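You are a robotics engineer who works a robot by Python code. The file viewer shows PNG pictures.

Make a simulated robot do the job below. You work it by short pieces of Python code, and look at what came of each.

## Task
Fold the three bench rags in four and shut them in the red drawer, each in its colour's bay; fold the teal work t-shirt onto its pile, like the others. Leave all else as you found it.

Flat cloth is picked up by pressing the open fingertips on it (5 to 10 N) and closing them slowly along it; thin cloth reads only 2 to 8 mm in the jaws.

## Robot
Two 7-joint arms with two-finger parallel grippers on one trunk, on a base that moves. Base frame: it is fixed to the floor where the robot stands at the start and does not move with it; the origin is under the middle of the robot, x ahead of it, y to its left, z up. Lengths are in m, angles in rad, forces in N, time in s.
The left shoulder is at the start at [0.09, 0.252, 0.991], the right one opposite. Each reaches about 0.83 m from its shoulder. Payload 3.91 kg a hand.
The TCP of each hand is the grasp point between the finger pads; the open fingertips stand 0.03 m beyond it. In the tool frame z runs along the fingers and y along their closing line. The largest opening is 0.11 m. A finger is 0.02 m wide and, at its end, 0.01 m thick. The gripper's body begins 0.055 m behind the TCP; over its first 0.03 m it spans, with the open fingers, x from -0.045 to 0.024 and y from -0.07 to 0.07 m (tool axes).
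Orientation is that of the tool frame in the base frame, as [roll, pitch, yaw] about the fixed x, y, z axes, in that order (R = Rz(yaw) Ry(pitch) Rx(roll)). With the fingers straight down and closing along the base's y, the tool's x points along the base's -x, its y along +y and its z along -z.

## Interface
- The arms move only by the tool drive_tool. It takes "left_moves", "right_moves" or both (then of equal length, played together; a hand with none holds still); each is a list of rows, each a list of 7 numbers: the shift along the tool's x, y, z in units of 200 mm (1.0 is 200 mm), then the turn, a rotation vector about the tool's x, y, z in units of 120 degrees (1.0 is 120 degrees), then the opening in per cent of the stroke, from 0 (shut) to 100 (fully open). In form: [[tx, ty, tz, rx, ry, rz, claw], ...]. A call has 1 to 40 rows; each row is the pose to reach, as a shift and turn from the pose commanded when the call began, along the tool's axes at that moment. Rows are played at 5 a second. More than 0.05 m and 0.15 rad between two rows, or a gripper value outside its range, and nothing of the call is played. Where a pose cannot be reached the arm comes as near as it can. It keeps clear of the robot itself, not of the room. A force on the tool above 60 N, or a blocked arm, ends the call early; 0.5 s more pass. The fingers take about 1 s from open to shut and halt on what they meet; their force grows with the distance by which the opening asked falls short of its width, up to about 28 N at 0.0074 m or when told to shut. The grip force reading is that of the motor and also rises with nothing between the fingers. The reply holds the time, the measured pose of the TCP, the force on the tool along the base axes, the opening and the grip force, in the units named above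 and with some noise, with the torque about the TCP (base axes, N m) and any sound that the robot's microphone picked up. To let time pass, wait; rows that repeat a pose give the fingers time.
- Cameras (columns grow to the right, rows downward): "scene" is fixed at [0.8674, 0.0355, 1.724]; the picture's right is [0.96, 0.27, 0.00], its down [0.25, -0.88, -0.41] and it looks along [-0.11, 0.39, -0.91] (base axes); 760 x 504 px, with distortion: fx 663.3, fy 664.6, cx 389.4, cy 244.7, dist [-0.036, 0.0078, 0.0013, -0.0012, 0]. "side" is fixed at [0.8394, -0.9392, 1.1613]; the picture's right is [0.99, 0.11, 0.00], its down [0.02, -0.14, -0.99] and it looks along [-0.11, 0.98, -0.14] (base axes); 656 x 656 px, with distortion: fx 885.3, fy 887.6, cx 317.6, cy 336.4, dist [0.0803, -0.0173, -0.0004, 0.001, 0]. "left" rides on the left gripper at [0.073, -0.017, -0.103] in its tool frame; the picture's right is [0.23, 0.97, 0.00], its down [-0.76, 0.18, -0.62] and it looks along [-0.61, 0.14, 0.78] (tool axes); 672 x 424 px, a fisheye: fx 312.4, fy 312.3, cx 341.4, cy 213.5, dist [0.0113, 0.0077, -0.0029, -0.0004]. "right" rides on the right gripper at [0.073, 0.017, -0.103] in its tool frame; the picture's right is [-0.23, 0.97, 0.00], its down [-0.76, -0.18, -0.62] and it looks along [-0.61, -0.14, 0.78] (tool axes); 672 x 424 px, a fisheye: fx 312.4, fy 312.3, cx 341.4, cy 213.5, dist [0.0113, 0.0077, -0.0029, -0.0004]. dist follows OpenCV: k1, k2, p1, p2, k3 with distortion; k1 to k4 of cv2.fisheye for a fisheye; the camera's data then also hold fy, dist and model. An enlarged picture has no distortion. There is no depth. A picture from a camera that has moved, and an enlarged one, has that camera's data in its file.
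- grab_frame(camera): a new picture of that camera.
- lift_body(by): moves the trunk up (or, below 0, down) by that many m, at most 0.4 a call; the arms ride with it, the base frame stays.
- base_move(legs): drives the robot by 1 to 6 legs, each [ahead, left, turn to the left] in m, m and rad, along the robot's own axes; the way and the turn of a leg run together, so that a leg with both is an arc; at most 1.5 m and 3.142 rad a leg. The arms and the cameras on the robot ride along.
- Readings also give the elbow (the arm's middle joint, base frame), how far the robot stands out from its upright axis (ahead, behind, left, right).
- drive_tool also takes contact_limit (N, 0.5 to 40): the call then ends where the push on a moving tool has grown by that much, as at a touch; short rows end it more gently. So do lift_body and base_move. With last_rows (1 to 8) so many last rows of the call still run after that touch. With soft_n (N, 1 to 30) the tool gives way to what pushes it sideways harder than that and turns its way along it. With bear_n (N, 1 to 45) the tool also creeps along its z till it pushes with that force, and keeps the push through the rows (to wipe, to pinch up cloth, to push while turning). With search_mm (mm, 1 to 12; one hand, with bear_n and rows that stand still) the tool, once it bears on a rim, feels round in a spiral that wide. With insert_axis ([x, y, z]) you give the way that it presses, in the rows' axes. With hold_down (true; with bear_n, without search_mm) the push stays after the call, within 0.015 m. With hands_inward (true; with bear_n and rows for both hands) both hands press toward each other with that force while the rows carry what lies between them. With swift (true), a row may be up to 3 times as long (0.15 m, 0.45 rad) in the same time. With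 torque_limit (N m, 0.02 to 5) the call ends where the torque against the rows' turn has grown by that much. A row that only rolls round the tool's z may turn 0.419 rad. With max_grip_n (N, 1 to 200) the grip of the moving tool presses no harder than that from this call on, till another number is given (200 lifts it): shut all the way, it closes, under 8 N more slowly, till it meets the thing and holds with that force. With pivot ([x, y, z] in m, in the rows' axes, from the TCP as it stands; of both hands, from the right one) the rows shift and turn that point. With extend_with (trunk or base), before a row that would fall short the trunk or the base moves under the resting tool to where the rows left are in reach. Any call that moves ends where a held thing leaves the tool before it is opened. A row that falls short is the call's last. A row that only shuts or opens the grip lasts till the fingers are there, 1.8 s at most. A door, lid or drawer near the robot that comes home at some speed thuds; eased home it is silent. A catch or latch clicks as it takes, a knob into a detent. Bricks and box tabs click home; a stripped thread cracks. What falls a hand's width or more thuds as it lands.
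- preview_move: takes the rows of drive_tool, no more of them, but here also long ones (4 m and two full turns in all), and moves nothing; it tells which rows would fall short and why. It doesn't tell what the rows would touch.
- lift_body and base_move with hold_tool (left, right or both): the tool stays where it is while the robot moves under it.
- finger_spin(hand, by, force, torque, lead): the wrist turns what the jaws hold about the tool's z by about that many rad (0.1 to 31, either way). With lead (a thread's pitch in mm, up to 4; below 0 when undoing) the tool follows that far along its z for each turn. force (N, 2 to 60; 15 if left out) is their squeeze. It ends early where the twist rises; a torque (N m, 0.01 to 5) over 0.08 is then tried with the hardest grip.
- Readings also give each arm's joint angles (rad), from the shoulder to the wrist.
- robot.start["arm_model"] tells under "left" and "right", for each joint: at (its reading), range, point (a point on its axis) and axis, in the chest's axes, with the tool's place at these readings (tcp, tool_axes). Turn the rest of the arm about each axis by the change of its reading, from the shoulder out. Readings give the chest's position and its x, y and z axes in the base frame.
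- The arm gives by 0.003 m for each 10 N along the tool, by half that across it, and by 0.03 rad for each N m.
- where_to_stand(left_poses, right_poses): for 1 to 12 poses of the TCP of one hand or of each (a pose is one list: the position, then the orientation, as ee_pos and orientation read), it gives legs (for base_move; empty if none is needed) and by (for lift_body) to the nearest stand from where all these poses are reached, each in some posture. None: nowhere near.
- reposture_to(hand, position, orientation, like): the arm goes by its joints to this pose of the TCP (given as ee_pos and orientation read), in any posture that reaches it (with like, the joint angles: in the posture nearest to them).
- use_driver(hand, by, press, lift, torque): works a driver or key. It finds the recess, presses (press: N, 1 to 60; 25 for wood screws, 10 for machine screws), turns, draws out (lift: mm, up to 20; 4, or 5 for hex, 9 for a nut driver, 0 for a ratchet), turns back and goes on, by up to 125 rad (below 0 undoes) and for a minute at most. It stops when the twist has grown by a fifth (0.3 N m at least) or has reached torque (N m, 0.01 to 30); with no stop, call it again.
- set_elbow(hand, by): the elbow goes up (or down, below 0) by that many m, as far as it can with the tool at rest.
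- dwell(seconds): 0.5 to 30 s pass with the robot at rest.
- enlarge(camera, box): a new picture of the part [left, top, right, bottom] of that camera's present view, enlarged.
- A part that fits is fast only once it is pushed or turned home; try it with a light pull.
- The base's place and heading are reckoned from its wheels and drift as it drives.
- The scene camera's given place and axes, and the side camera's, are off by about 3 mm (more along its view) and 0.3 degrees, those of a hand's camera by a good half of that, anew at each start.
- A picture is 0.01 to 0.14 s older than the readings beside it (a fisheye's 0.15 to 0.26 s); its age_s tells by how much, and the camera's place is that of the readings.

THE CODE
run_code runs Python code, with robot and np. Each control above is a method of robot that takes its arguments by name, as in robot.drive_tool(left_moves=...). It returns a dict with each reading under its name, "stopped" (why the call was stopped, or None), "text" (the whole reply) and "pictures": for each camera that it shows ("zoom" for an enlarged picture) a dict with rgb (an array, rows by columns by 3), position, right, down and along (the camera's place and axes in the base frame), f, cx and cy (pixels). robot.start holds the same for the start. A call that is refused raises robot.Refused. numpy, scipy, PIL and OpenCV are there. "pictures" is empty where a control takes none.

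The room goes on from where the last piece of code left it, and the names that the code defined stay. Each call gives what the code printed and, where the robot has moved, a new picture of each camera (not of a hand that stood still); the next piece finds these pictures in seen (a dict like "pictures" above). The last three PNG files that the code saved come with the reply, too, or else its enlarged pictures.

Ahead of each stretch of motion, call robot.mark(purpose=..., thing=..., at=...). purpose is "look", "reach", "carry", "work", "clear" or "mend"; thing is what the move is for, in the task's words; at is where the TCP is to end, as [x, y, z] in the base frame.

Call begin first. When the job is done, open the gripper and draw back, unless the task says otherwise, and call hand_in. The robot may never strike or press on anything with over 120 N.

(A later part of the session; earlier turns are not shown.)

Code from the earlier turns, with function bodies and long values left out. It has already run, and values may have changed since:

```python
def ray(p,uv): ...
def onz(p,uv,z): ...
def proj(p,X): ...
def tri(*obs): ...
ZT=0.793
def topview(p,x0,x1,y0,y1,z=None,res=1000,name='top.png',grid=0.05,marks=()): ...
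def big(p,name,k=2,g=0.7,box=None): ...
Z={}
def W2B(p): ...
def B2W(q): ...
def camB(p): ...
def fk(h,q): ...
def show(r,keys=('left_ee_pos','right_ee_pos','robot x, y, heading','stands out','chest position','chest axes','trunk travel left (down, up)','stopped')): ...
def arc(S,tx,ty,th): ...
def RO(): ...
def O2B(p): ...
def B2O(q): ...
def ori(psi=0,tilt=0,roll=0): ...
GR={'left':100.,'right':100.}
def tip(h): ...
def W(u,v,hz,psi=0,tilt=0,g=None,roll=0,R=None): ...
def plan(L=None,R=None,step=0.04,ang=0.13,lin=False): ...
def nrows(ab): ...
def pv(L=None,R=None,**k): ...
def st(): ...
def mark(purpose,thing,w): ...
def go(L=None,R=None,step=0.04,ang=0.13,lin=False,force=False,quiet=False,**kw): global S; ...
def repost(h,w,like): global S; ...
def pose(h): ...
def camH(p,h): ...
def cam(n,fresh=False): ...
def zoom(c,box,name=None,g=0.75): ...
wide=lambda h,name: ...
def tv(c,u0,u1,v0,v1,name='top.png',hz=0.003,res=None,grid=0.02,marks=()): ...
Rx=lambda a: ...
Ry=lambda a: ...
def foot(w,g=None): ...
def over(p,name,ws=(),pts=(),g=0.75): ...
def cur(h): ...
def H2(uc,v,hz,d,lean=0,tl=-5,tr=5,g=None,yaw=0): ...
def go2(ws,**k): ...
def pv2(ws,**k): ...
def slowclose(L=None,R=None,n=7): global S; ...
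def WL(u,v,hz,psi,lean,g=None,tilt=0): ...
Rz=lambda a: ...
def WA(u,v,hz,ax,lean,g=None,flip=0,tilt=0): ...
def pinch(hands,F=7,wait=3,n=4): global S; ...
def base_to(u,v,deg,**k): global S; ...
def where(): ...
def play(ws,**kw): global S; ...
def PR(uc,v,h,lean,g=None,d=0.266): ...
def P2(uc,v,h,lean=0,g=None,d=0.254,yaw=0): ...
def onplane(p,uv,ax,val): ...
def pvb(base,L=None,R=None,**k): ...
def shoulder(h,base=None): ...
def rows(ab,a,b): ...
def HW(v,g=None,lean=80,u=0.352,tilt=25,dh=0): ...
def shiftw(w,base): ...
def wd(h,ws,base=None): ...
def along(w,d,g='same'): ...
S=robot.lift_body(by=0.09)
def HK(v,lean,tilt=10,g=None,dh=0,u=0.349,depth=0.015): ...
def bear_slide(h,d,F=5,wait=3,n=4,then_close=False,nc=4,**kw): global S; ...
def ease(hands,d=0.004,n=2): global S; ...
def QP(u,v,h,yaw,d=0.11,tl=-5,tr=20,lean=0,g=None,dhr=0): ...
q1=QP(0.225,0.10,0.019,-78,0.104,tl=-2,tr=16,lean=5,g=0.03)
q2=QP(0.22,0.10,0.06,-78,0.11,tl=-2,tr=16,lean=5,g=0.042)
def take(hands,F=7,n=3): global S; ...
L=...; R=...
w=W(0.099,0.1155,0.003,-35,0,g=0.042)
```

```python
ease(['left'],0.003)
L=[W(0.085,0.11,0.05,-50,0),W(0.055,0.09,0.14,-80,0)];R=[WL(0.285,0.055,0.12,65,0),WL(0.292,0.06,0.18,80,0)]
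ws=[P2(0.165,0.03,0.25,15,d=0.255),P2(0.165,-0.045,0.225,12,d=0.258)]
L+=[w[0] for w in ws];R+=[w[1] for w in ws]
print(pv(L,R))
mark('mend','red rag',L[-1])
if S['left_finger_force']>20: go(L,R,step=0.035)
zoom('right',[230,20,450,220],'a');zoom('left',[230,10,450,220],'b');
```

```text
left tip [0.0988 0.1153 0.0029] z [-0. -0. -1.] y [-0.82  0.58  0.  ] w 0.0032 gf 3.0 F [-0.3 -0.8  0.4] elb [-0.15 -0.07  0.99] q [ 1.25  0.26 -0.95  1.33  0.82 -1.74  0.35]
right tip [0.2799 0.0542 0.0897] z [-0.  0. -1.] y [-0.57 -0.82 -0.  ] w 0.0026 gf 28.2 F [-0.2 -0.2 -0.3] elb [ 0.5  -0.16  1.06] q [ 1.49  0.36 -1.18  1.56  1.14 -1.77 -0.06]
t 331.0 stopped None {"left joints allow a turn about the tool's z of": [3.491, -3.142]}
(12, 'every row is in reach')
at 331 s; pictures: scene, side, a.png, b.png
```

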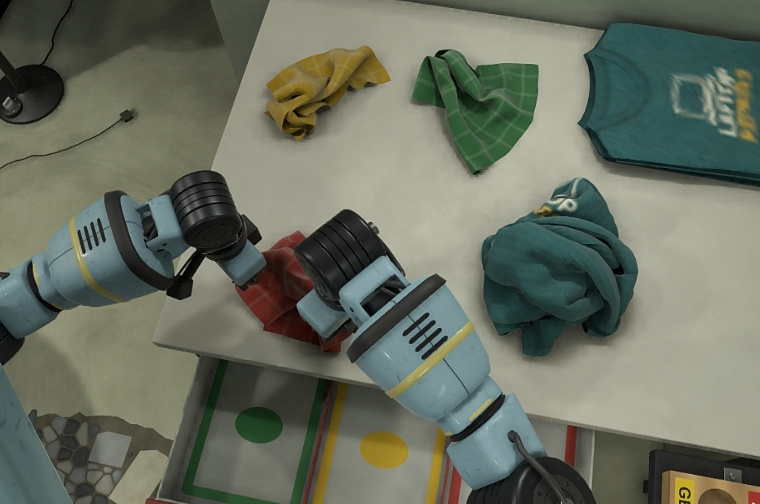

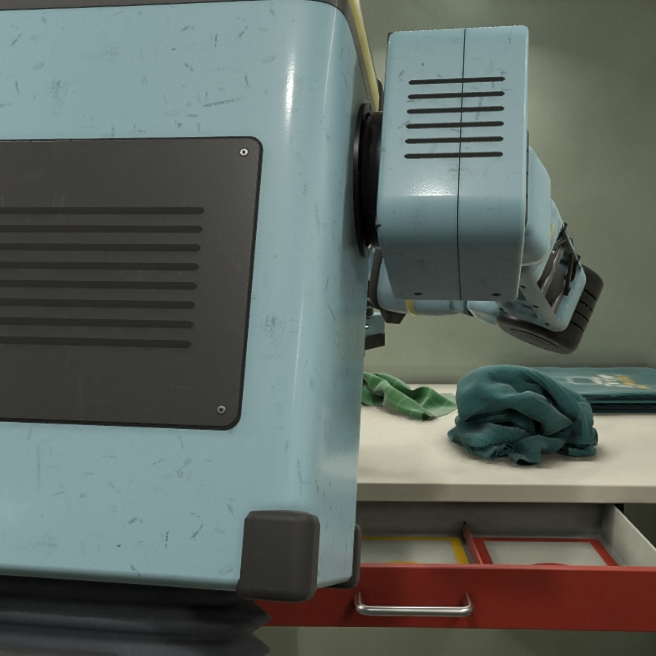

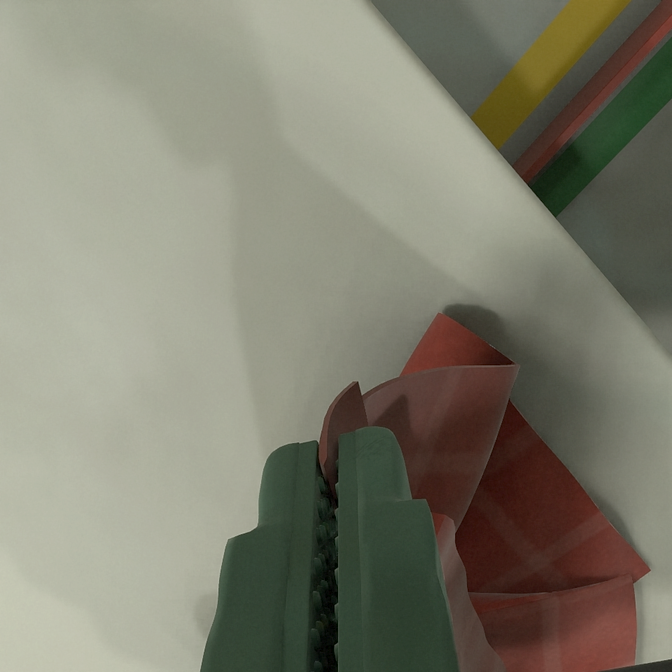

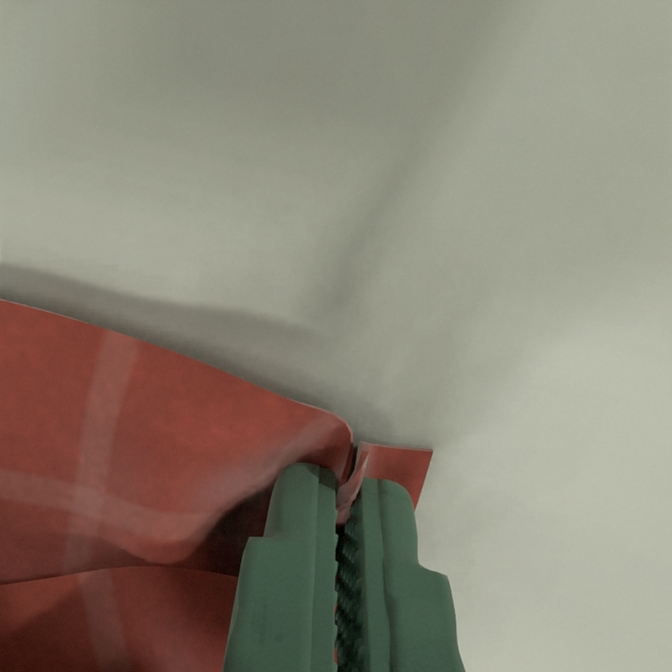

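```python
def firm(hands,tries=3):
    global S
    for i in range(tries):
        hs=[h for h in hands if S[h+'_finger_force']<20]
        if not hs: return True
        S=robot.drive_tool(**{h+'_moves':[[0]*7] for h in hs});print('shut',[(h,S[h+'_width'],S[h+'_finger_force']) for h in hs],S['clock'])
    return all(S[h+'_finger_force']>=20 for h in hands)
if firm(['left']):
    go(L,R,step=0.035)
    zoom('right',[230,20,450,220],'a');zoom('left',[230,10,450,220],'b');
```

```text
shut [('left', 0.0032, 3.5)] 331.3
shut [('left', 0.0032, 3.3)] 331.6
shut [('left', 0.0032, 3.5)] 331.9
at 332 s; pictures: scene, side
```

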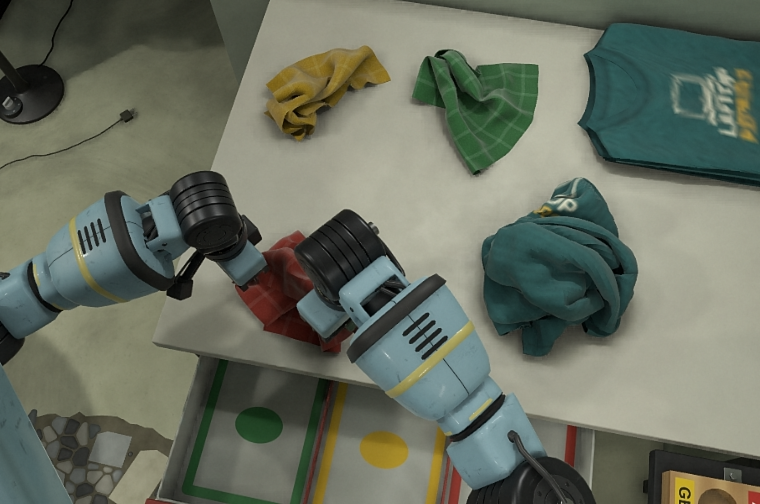

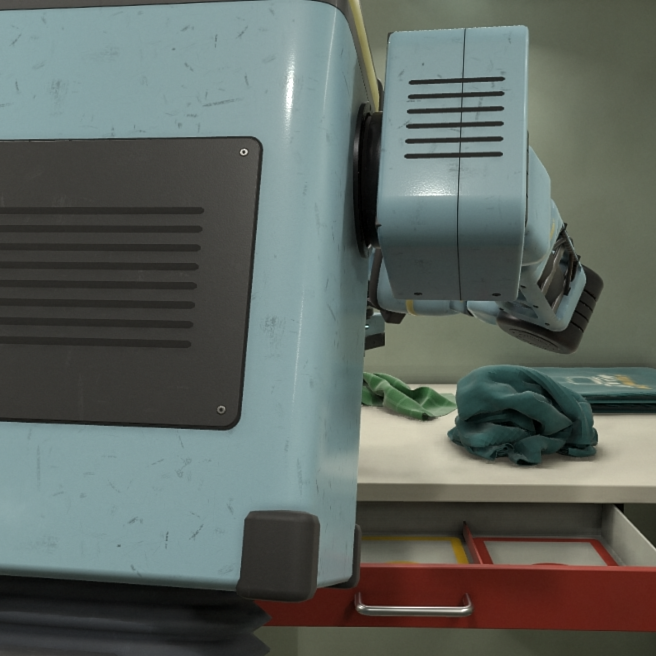

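```python
def firm(hands):
    global S
    hs=[h for h in hands if S[h+'_finger_force']<20]
    if hs:
        S=robot.drive_tool(**{h+'_moves':[[0,0,0.003/0.2,0,0,0,12],[0,0,0.003/0.2,0,0,0,0],[0,0,0.003/0.2,0,0,0,0]] for h in hs});print('shut',[(h,S[h+'_width'],S[h+'_finger_force']) for h in hs],S['clock'])
    return all(S[h+'_finger_force']>=20 and S[h+'_width']>0.001 for h in hands)
def take(hands,F=7,n=3,to=14):
    global S
    kw={}
    for h in hands:
        g=GR[h];kw[h+'_moves']=[[0]*6+[g]]*2+[[0]*6+[float(x)] for x in np.linspace(g,to,n+1)[1:]]
    S=robot.drive_tool(**kw,bear_n=F)
    print('pressed',[(h,round(float(tip(h)[2]-ZT),4),S[h+'_wrist_force'][2],S[h+'_width']) for h in hands],S['clock'])
    S=robot.drive_tool(**{h+'_moves':[[0]*7]*2 for h in hands})
    for h in hands: GR[h]=0.
    st()
if firm(['left']):
    go(L,R,step=0.035)
    zoom('right',[230,20,450,220],'a');zoom('left',[230,10,450,220],'b');
```

```text
shut [('left', 0.0026, 27.8)] 332.8
left tip [ 0.0363 -0.0462  0.2249] z [-0.    0.21 -0.98] y [-0.    0.98  0.21] w 0.0026 gf 28.1 F [ 2.1 -3.1  1.5] elb [-0.28 -0.04  1.2 ] q [ 1.97  0.7  -1.42  2.34  1.5  -1.73  0.23]
right tip [ 0.2939 -0.046   0.2249] z [ 0.    0.21 -0.98] y [-0.   -0.98 -0.21] w 0.0026 gf 28.5 F [-1.7 -0.2 -0.7] elb [ 0.58 -0.18  1.16] q [ 1.83  0.63 -1.28  2.18  1.42 -1.76 -0.24]
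t 335.8 stopped None {"left joints allow a turn about the tool's z of": [3.142, -2.793], "right joints allow a turn about the tool's z of": [3.316, -2.793]}
at 338 s; pictures: scene, right, left, side, a.png, b.png
```

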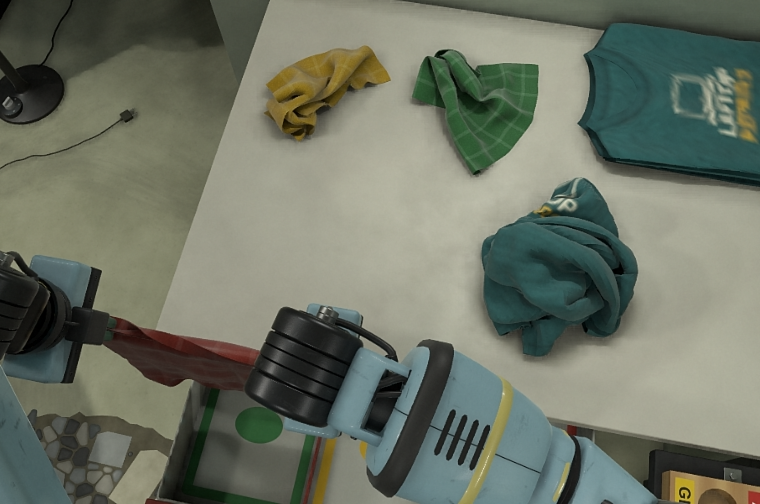

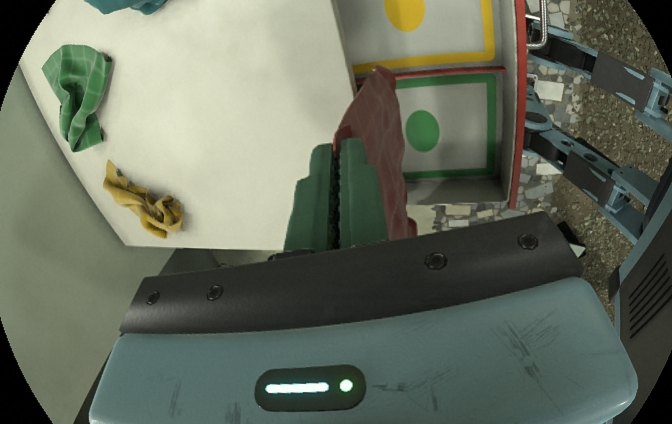

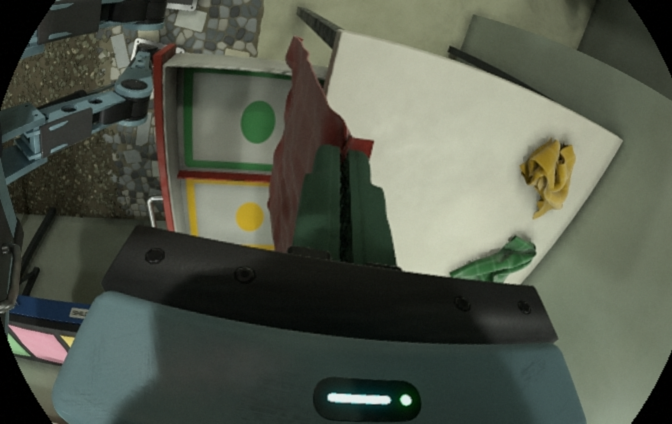

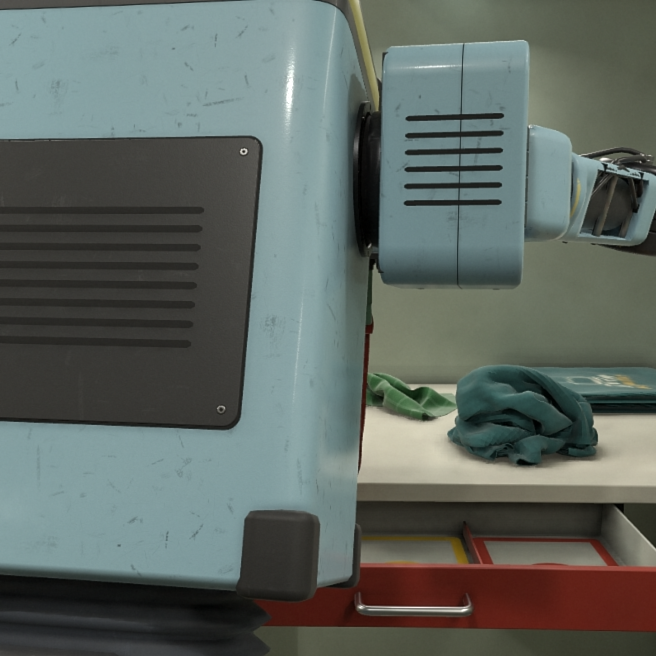

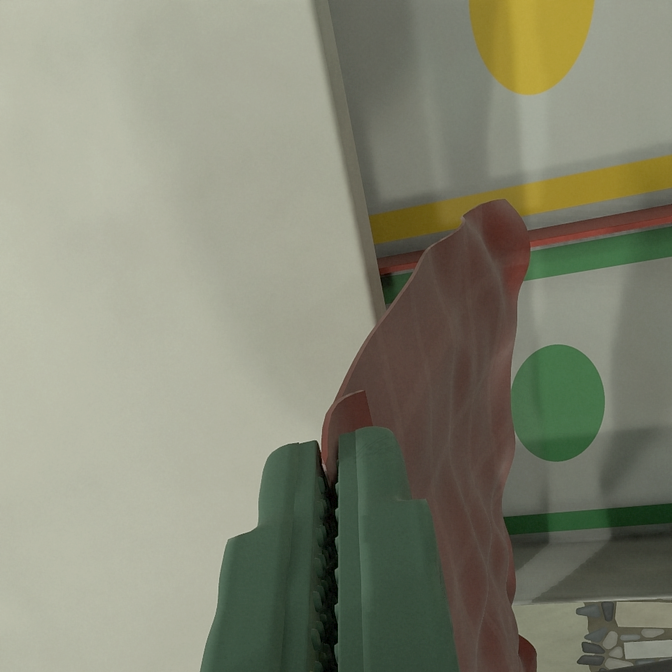

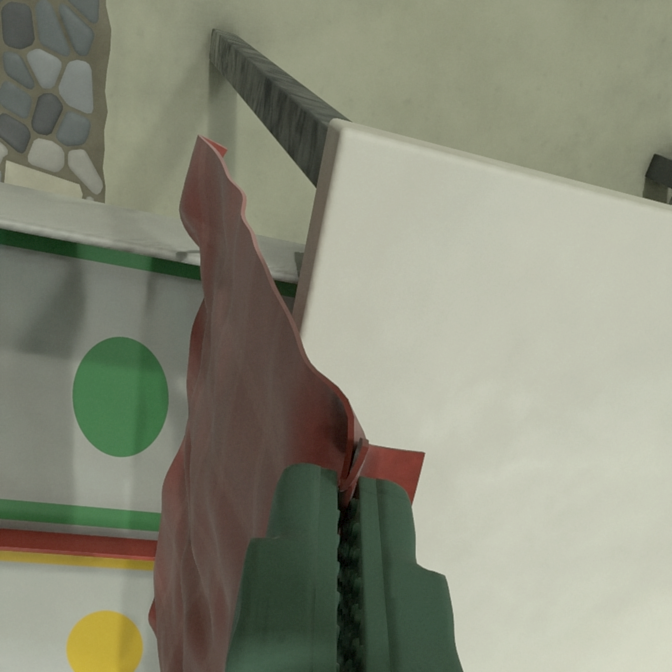

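```python
ws=[P2(0.158,-0.015,0.19,12,d=0.255),P2(0.152,0.05,0.135,12,d=0.255),P2(0.15,0.13,0.075,14,d=0.255),P2(0.15,0.20,0.035,16,d=0.255),P2(0.15,0.243,0.014,18,d=0.255)]
print(pv2(ws,step=0.03))
mark('work','red rag',ws[-1][0])
go2(ws,step=0.03)
zoom('right',[230,40,560,260],'a');tv('scene',-0.03,0.35,-0.04,0.34,'c.png');
```

```text
(12, 'every row is in reach')
left tip [0.023  0.2443 0.0142] z [-0.    0.3  -0.95] y [0.01 0.95 0.3 ] w 0.0026 gf 27.8 F [ 0.3 -2.3  1.8] elb [-0.2  -0.03  1.1 ] q [ 1.66  0.45 -1.6   1.15  1.13 -1.15 -0.59]
right tip [0.2778 0.2432 0.0137] z [-0.    0.31 -0.95] y [ 0.   -0.95 -0.31] w 0.0026 gf 28.1 F [-0.1 -0.5  1.1] elb [ 0.36 -0.11  1.09] q [ 1.63 -0.05 -1.42  0.52  1.13 -1.09 -1.12]
t 342.2 stopped None {"left joints allow a turn about the tool's z of": [2.443, -4.538], "right joints allow a turn about the tool's z of": [4.189, -1.92]}
at 343 s; pictures: scene, right, left, side, a.png, c.png
```

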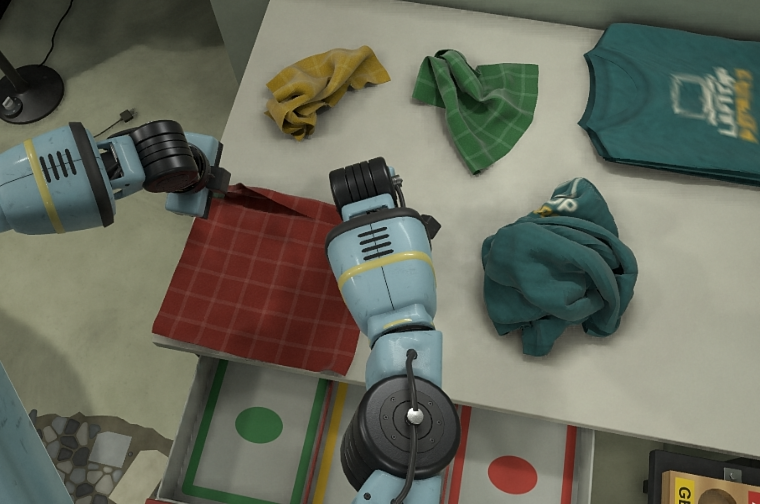

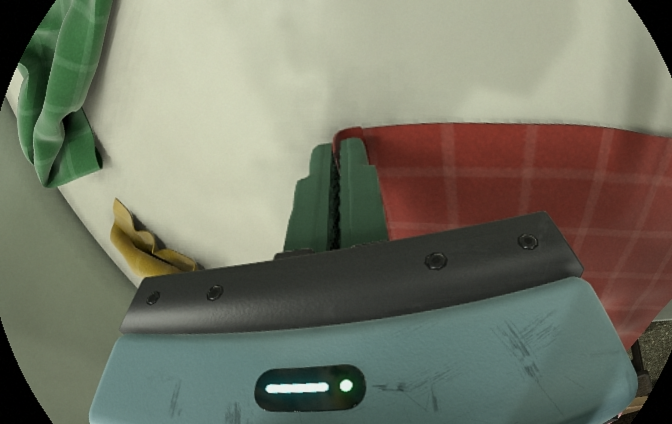

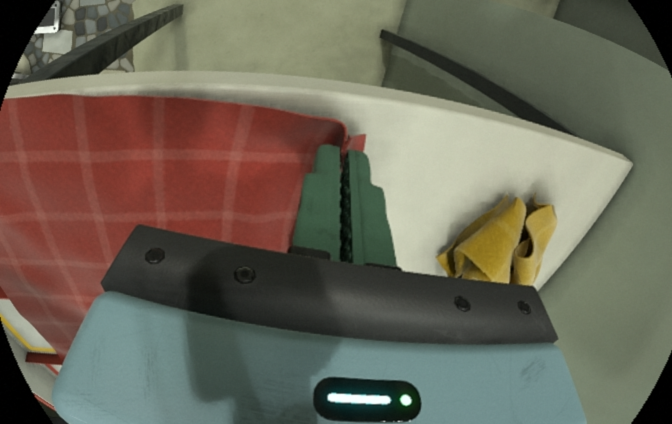

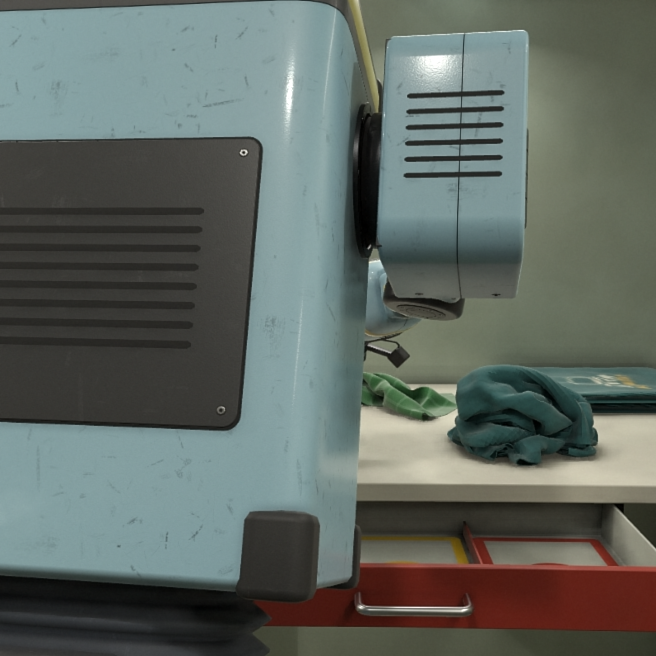

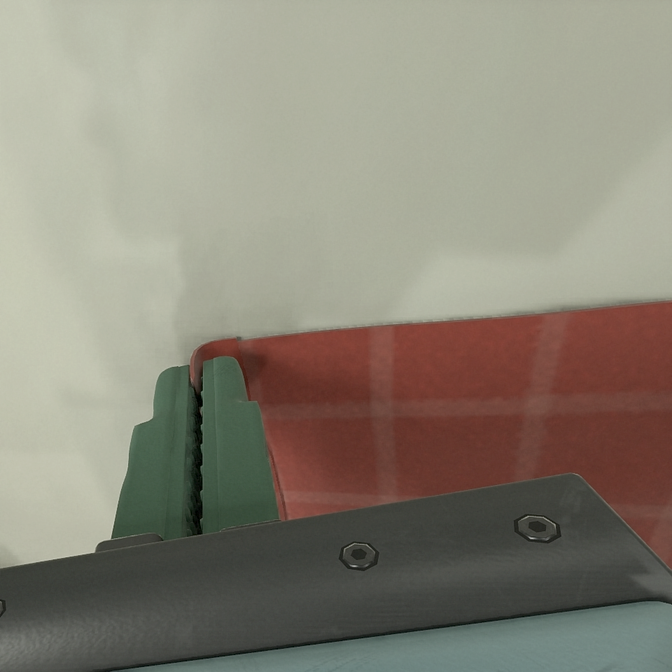

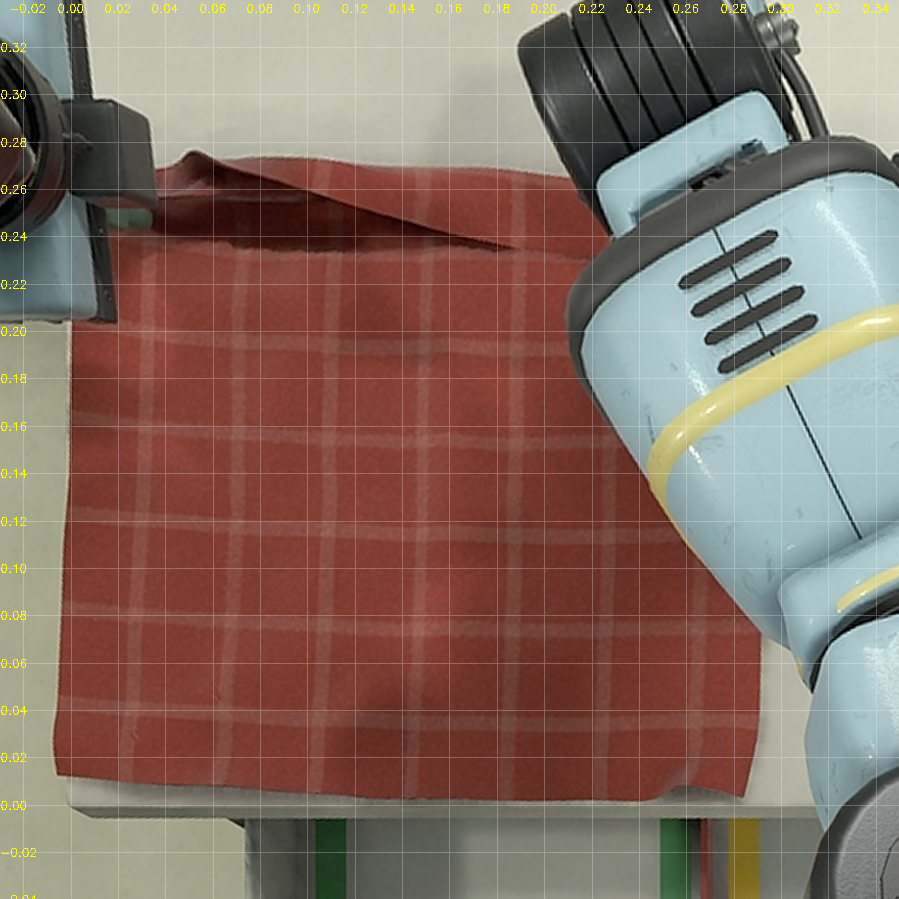

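```python
R=[WL(0.278,0.239,0.018,90,22,g=0.046)]
mark('work','red rag',R[-1])
go(None,R,quiet=True)
zoom('right',[230,40,560,260],'a');tv('scene',-0.03,0.35,0.14,0.34,'c.png');
```

```text
at 344 s; pictures: scene, right, side, a.png, c.png
```

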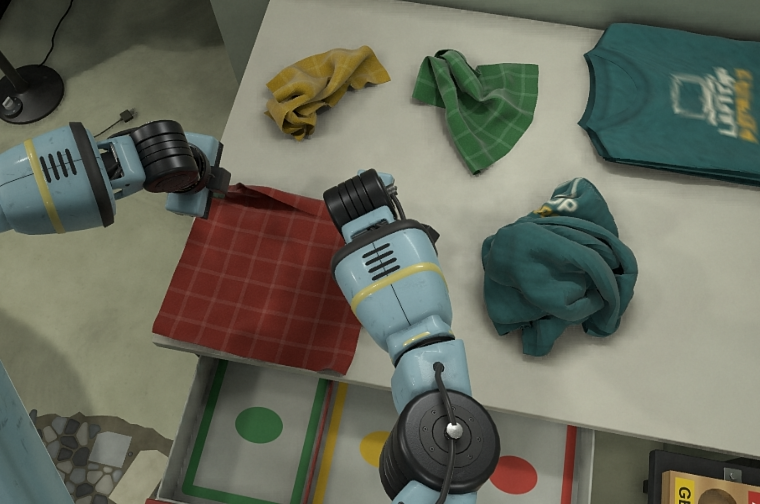

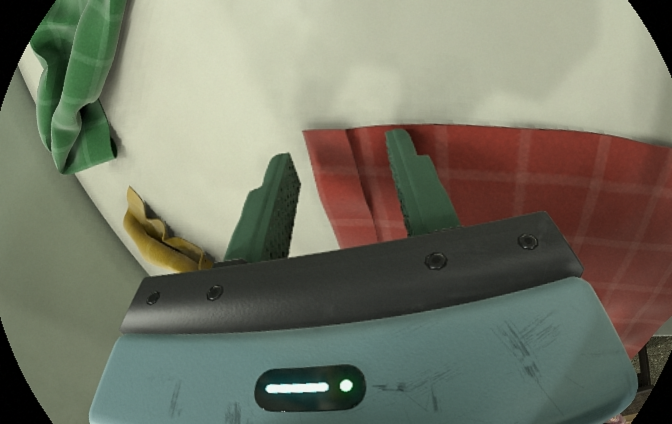

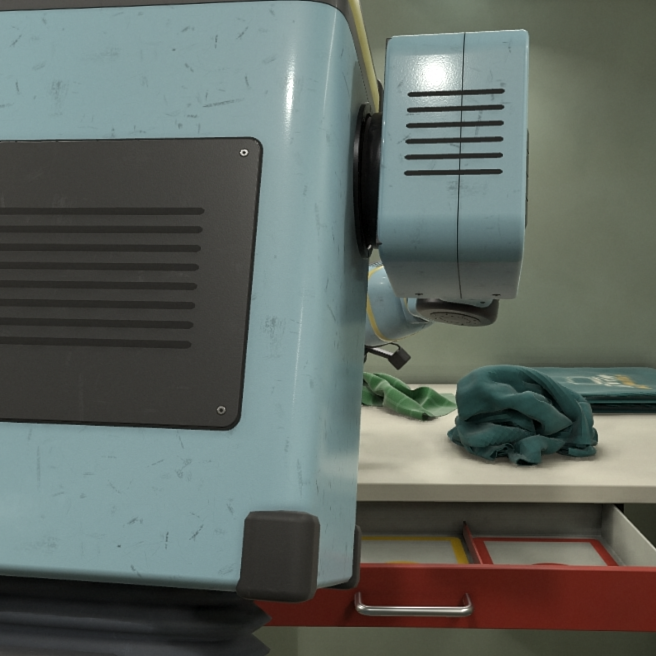

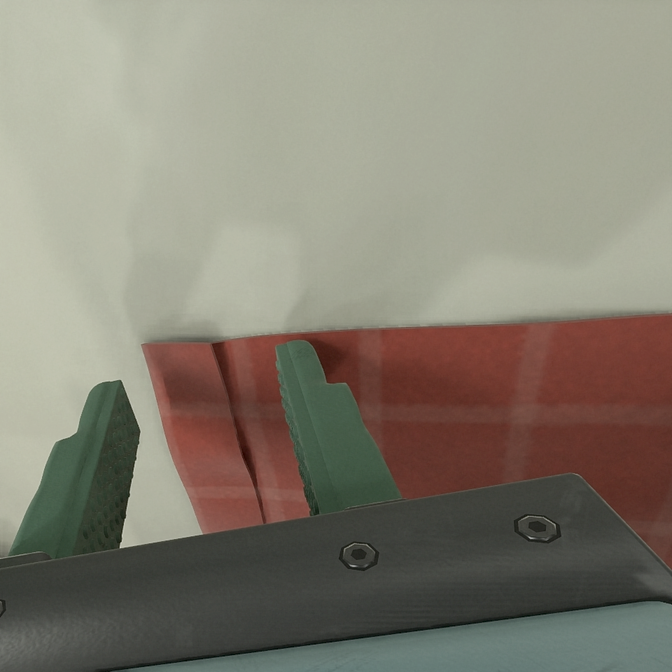

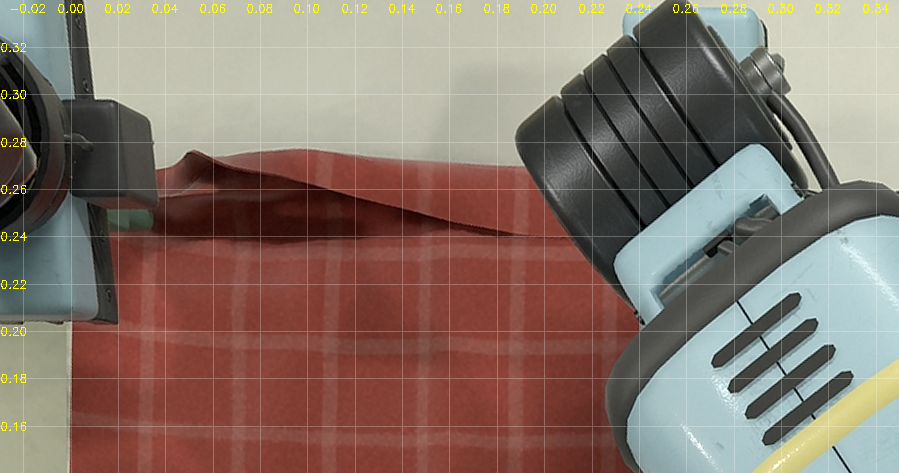

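```python
a=Z['a']
print('fold',onz(a,(145,345),ZT+0.004).round(3),onz(a,(200,530),ZT+0.004).round(3),'flap edge',onz(a,(213,343),ZT+0.005).round(3),onz(a,(262,520),ZT+0.006).round(3))
def NF(u,v,h,lean=10,tilt=0,g=0.046):
    "right hand by the inner tip edge of its near finger"
    R=Rx(lean)@ori(90,tilt);c=np.array([u,v,h])-R[:,1]*g/2
    return W(c[0],c[1],c[2],R=R,g=g)
R=[NF(0.26,0.215,0.02,15,5),NF(0.165,0.215,0.015,12,14),NF(0.155,0.222,0.0075,12,14),NF(0.155,0.262,0.0075,12,14),NF(0.20,0.268,0.0065,12,8),NF(0.29,0.27,0.005,12,0),NF(0.30,0.275,0.03,12,0)]
for base in[(0.103,-0.39,-10),(0.103,-0.37,-10)]:
    print(wd('right',R,base),pvb(base,[cur('left')]*7,R))
zoom('side',[356,440,656,656],'c');zoom('left',[150,200,400,400],'b');
```

```text
fold [0.291 0.264 0.797] [0.203 0.266 0.797] flap edge [0.291 0.238 0.798] [0.216 0.235 0.799]
[0.59, 0.615, 0.626, 0.663, 0.663, 0.655, 0.653] (10, 'right hand would fall short: row 6, 7, 8, 9, 10 (row 6: the arm is stretched; short by 0.023 m and 0.017 rad; the last pose is in reach with the trunk moved by -0.05 m; with extend_with the robot looks for a place from which the rows are in reach)')
[0.571, 0.596, 0.607, 0.645, 0.644, 0.636, 0.634] (12, 'every row is in reach')
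at 344 s; pictures: scene, side, c.png, b.png
```

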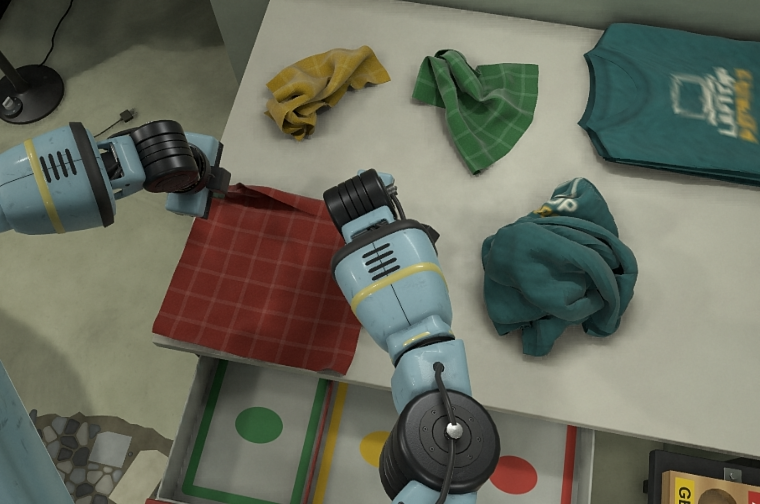

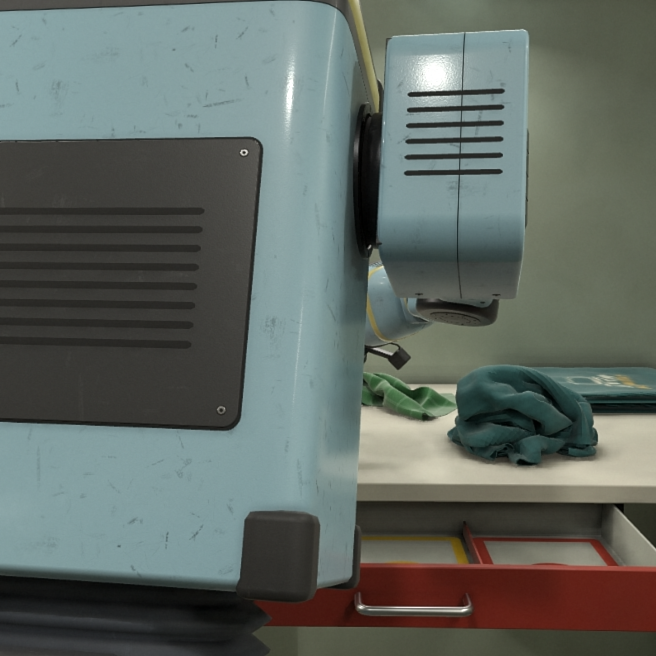

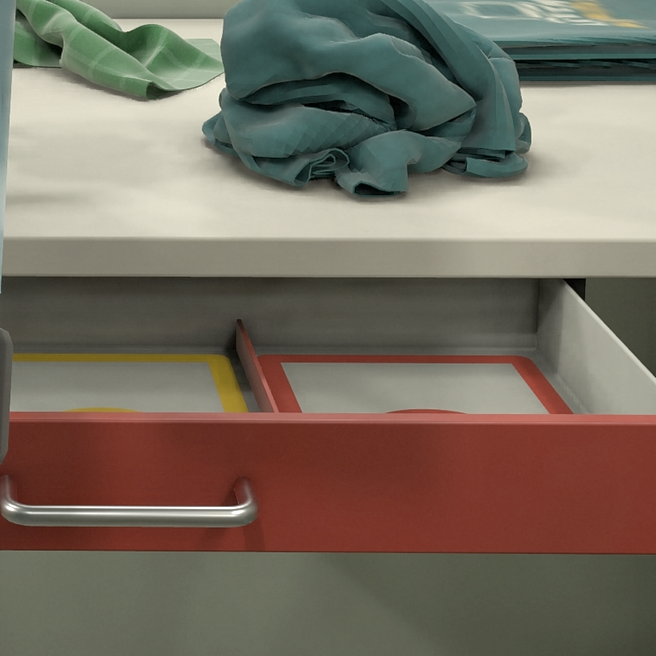

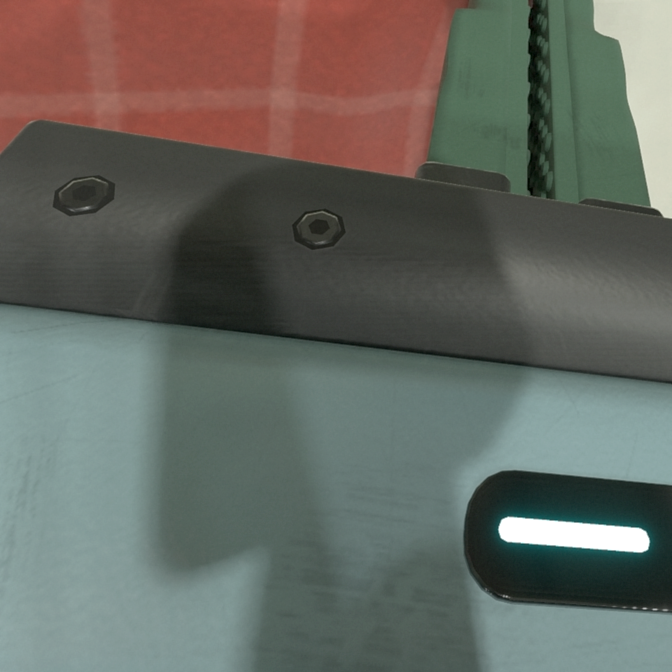

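```python
R=[NF(0.26,0.217,0.018,15,5),NF(0.165,0.217,0.014,12,14),NF(0.155,0.222,0.0085,12,14),NF(0.155,0.262,0.0085,12,14)]
mark('mend','red rag',NF(0.29,0.27,0.006))
base_to(0.103,-0.362,-10,hold_tool='both')
go(None,R,step=[0.03,0.035,0.012,0.012])
zoom('right',[230,40,560,260],'a');
```

```text
base [ 0.101 -0.362 -9.86 ] None None
left tip [0.0223 0.2447 0.0134] z [-0.    0.3  -0.95] y [0.   0.95 0.3 ] w 0.0026 gf 28.2 F [ 0.5 -2.5  1.2] elb [-0.25  0.03  1.1 ] q [ 1.63  0.59 -1.62  1.54  1.02 -1.24 -0.33]
right tip [0.1553 0.2852 0.013 ] z [-0.24  0.2  -0.95] y [ 0.   -0.98 -0.21] w 0.0458 gf 0.0 F [-0.5 -0.5 -0.4] elb [ 0.32 -0.04  1.08] q [ 1.58 -0.18 -1.32  0.49  1.26 -1.11 -1.15]
t 348.3 stopped None {"right joints allow a turn about the tool's z of": [4.189, -1.745]}
at 348 s; pictures: scene, right, side, a.png
```

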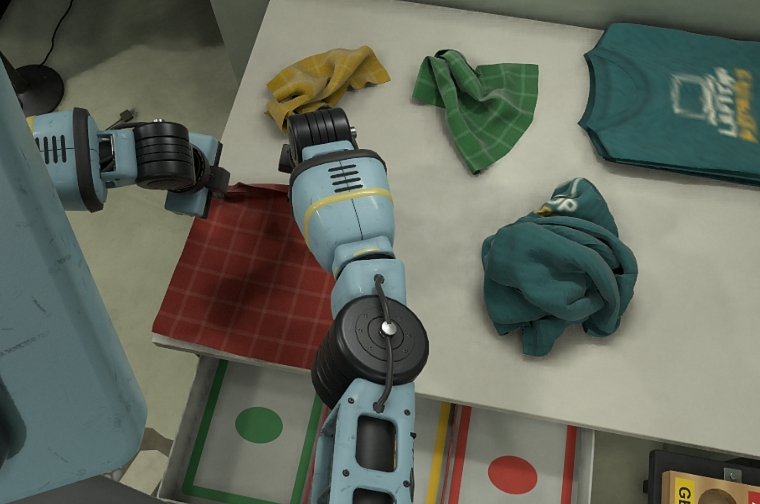

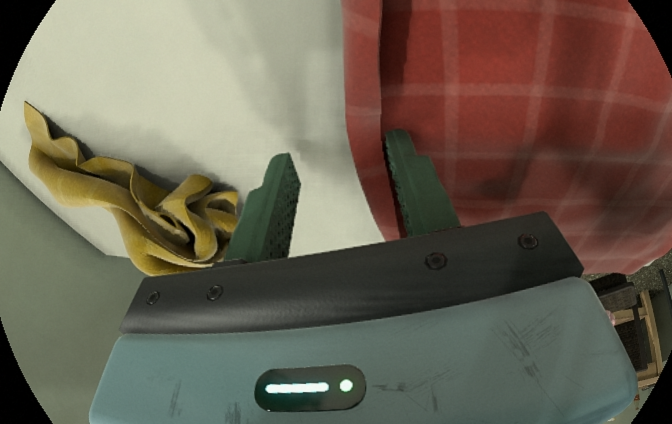

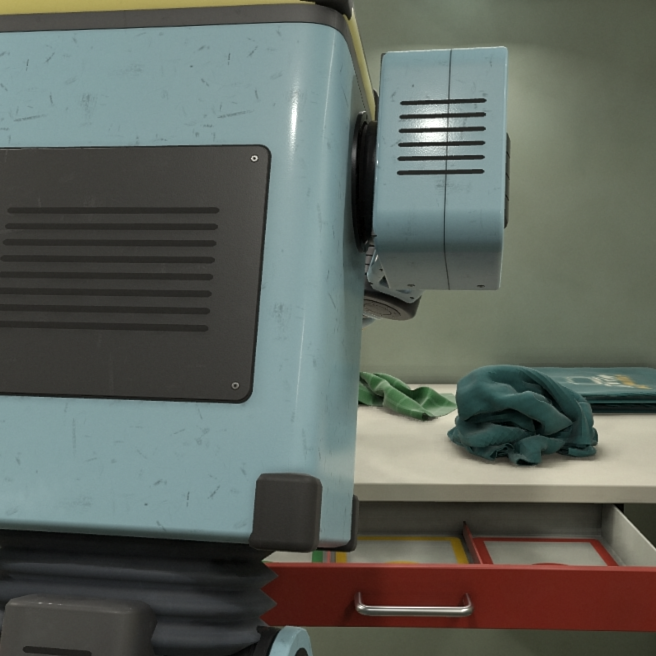

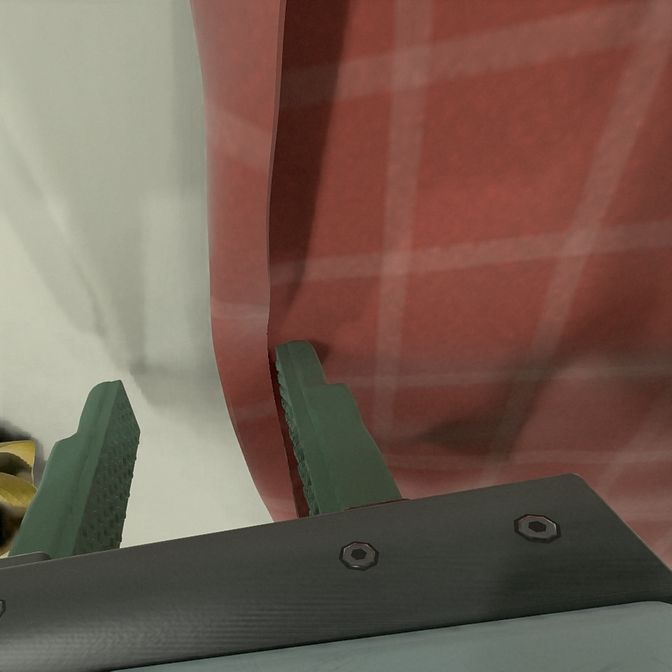

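```python
def NP(u,v,h,lean=6,tilt=10,g=0.013):
    "right hand by the middle of its near fingertip"
    R=Rx(lean)@ori(90,tilt);c=np.array([u,v,h])-R[:,1]*(g/2+0.005)
    return W(c[0],c[1],c[2],R=R,g=g)
R=[NF(0.16,0.255,0.025,12,14),NP(0.175,0.215,0.035,8,12,g=0.03),NP(0.18,0.213,0.014,7,8)]
go(None,R,step=0.025)
zoom('right',[200,0,560,260],'a');tv('right',0.14,0.32,0.17,0.33,'c.png');
```

```text
left tip [0.0222 0.2449 0.0134] z [-0.    0.3  -0.95] y [0.   0.95 0.3 ] w 0.0026 gf 28.2 F [ 0.3 -2.9  1.1] elb [-0.25  0.03  1.1 ] q [ 1.63  0.6  -1.62  1.54  1.02 -1.24 -0.33]
right tip [0.18   0.224  0.0154] z [-0.14  0.12 -0.98] y [-0.   -0.99 -0.12] w 0.0128 gf 0.1 F [-0.2 -0.4 -0.3] elb [ 0.4  -0.04  1.07] q [ 1.58  0.04 -1.44  0.99  1.22 -1.28 -0.82]
t 349.6 stopped None {"right joints allow a turn about the tool's z of": [4.189, -2.094]}
at 350 s; pictures: scene, right, side, a.png, c.png
```

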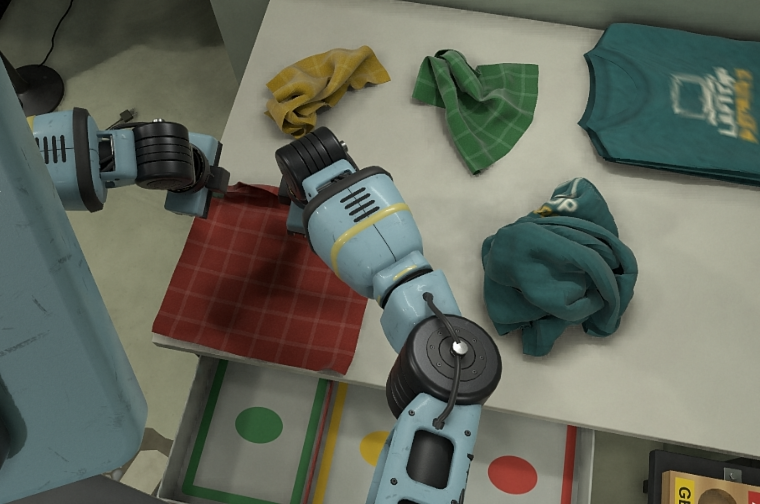

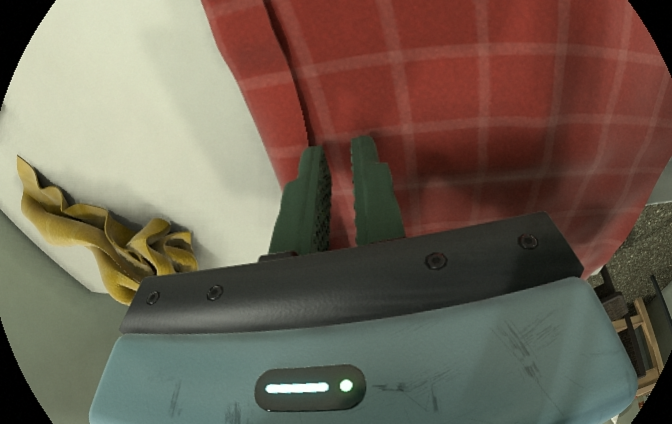

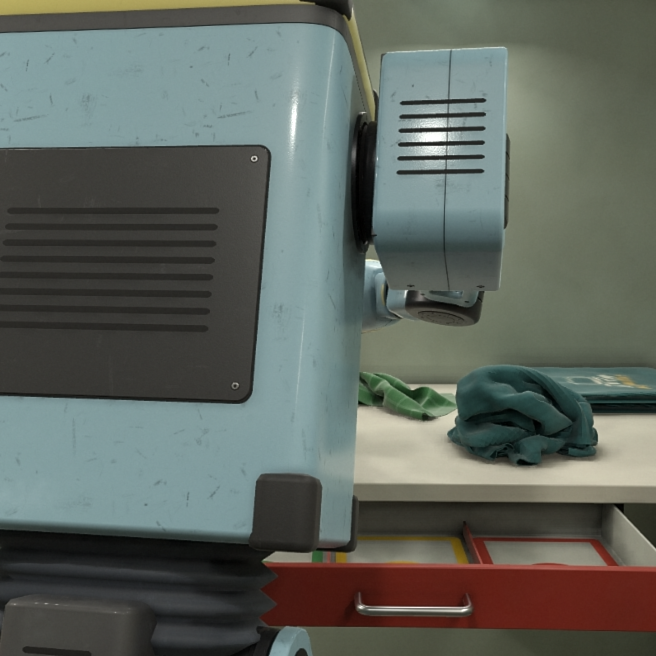

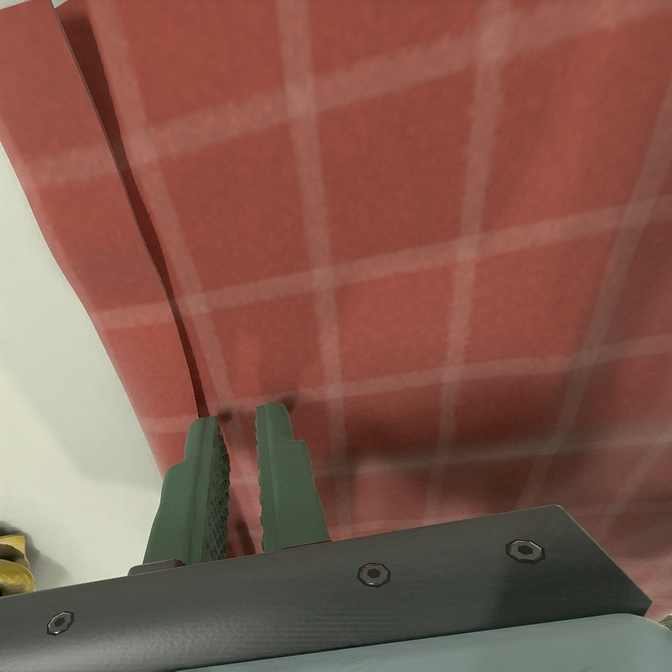

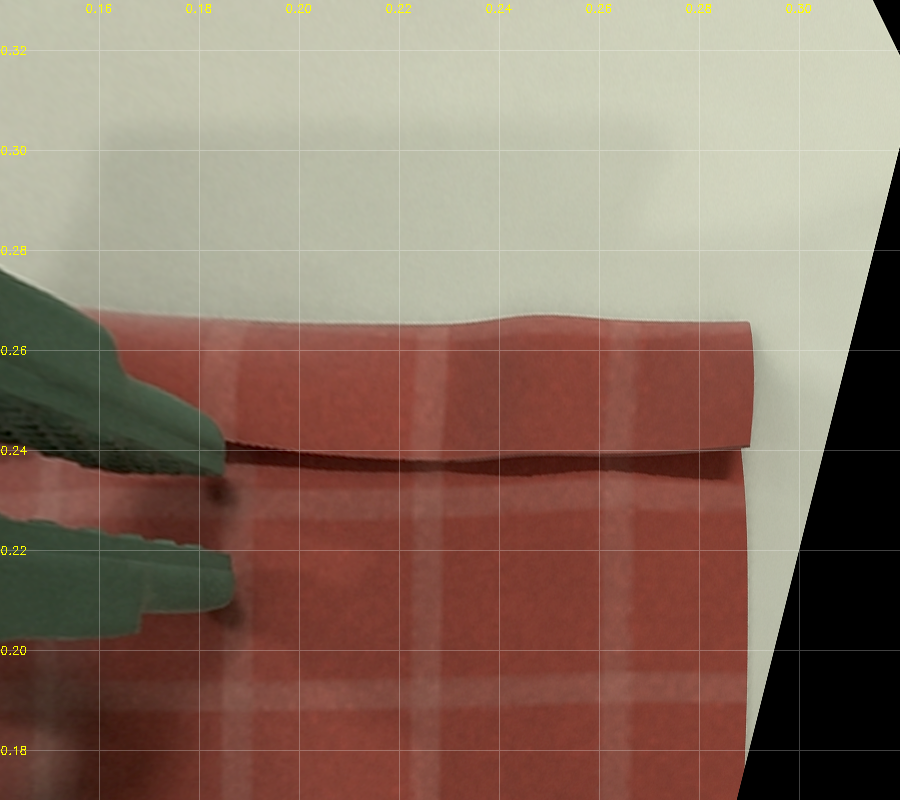

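```python
R=[NP(0.178,0.208,0.007,6,2),NP(0.178,0.208,0.002,6,2),NP(0.178,0.208,0.002,4,2,g=0.035),NP(0.178,0.208,0.002,2.5,2,g=0.057)]
mark('work','red rag',R[-1])
go(None,R,step=[0.008,0.004,0.003,0.003])
zoom('right',[100,0,560,260],'a');
```

```text
left tip [0.0223 0.2446 0.0134] z [-0.    0.3  -0.95] y [0.   0.95 0.3 ] w 0.0026 gf 28.2 F [ 0.4 -2.7  1.4] elb [-0.25  0.03  1.1 ] q [ 1.63  0.59 -1.62  1.54  1.02 -1.24 -0.33]
right tip [0.1779 0.2412 0.0047] z [-0.04  0.04 -1.  ] y [ 0.   -1.   -0.04] w 0.0571 gf 0.0 F [-0.1 -0.6  1.4] elb [ 0.32 -0.04  1.09] q [ 1.61 -0.19 -1.44  0.53  1.25 -1.34 -1.02]
t 352.2 stopped None {"right joints allow a turn about the tool's z of": [4.014, -1.92]}
at 352 s; pictures: scene, right, side, a.png
```

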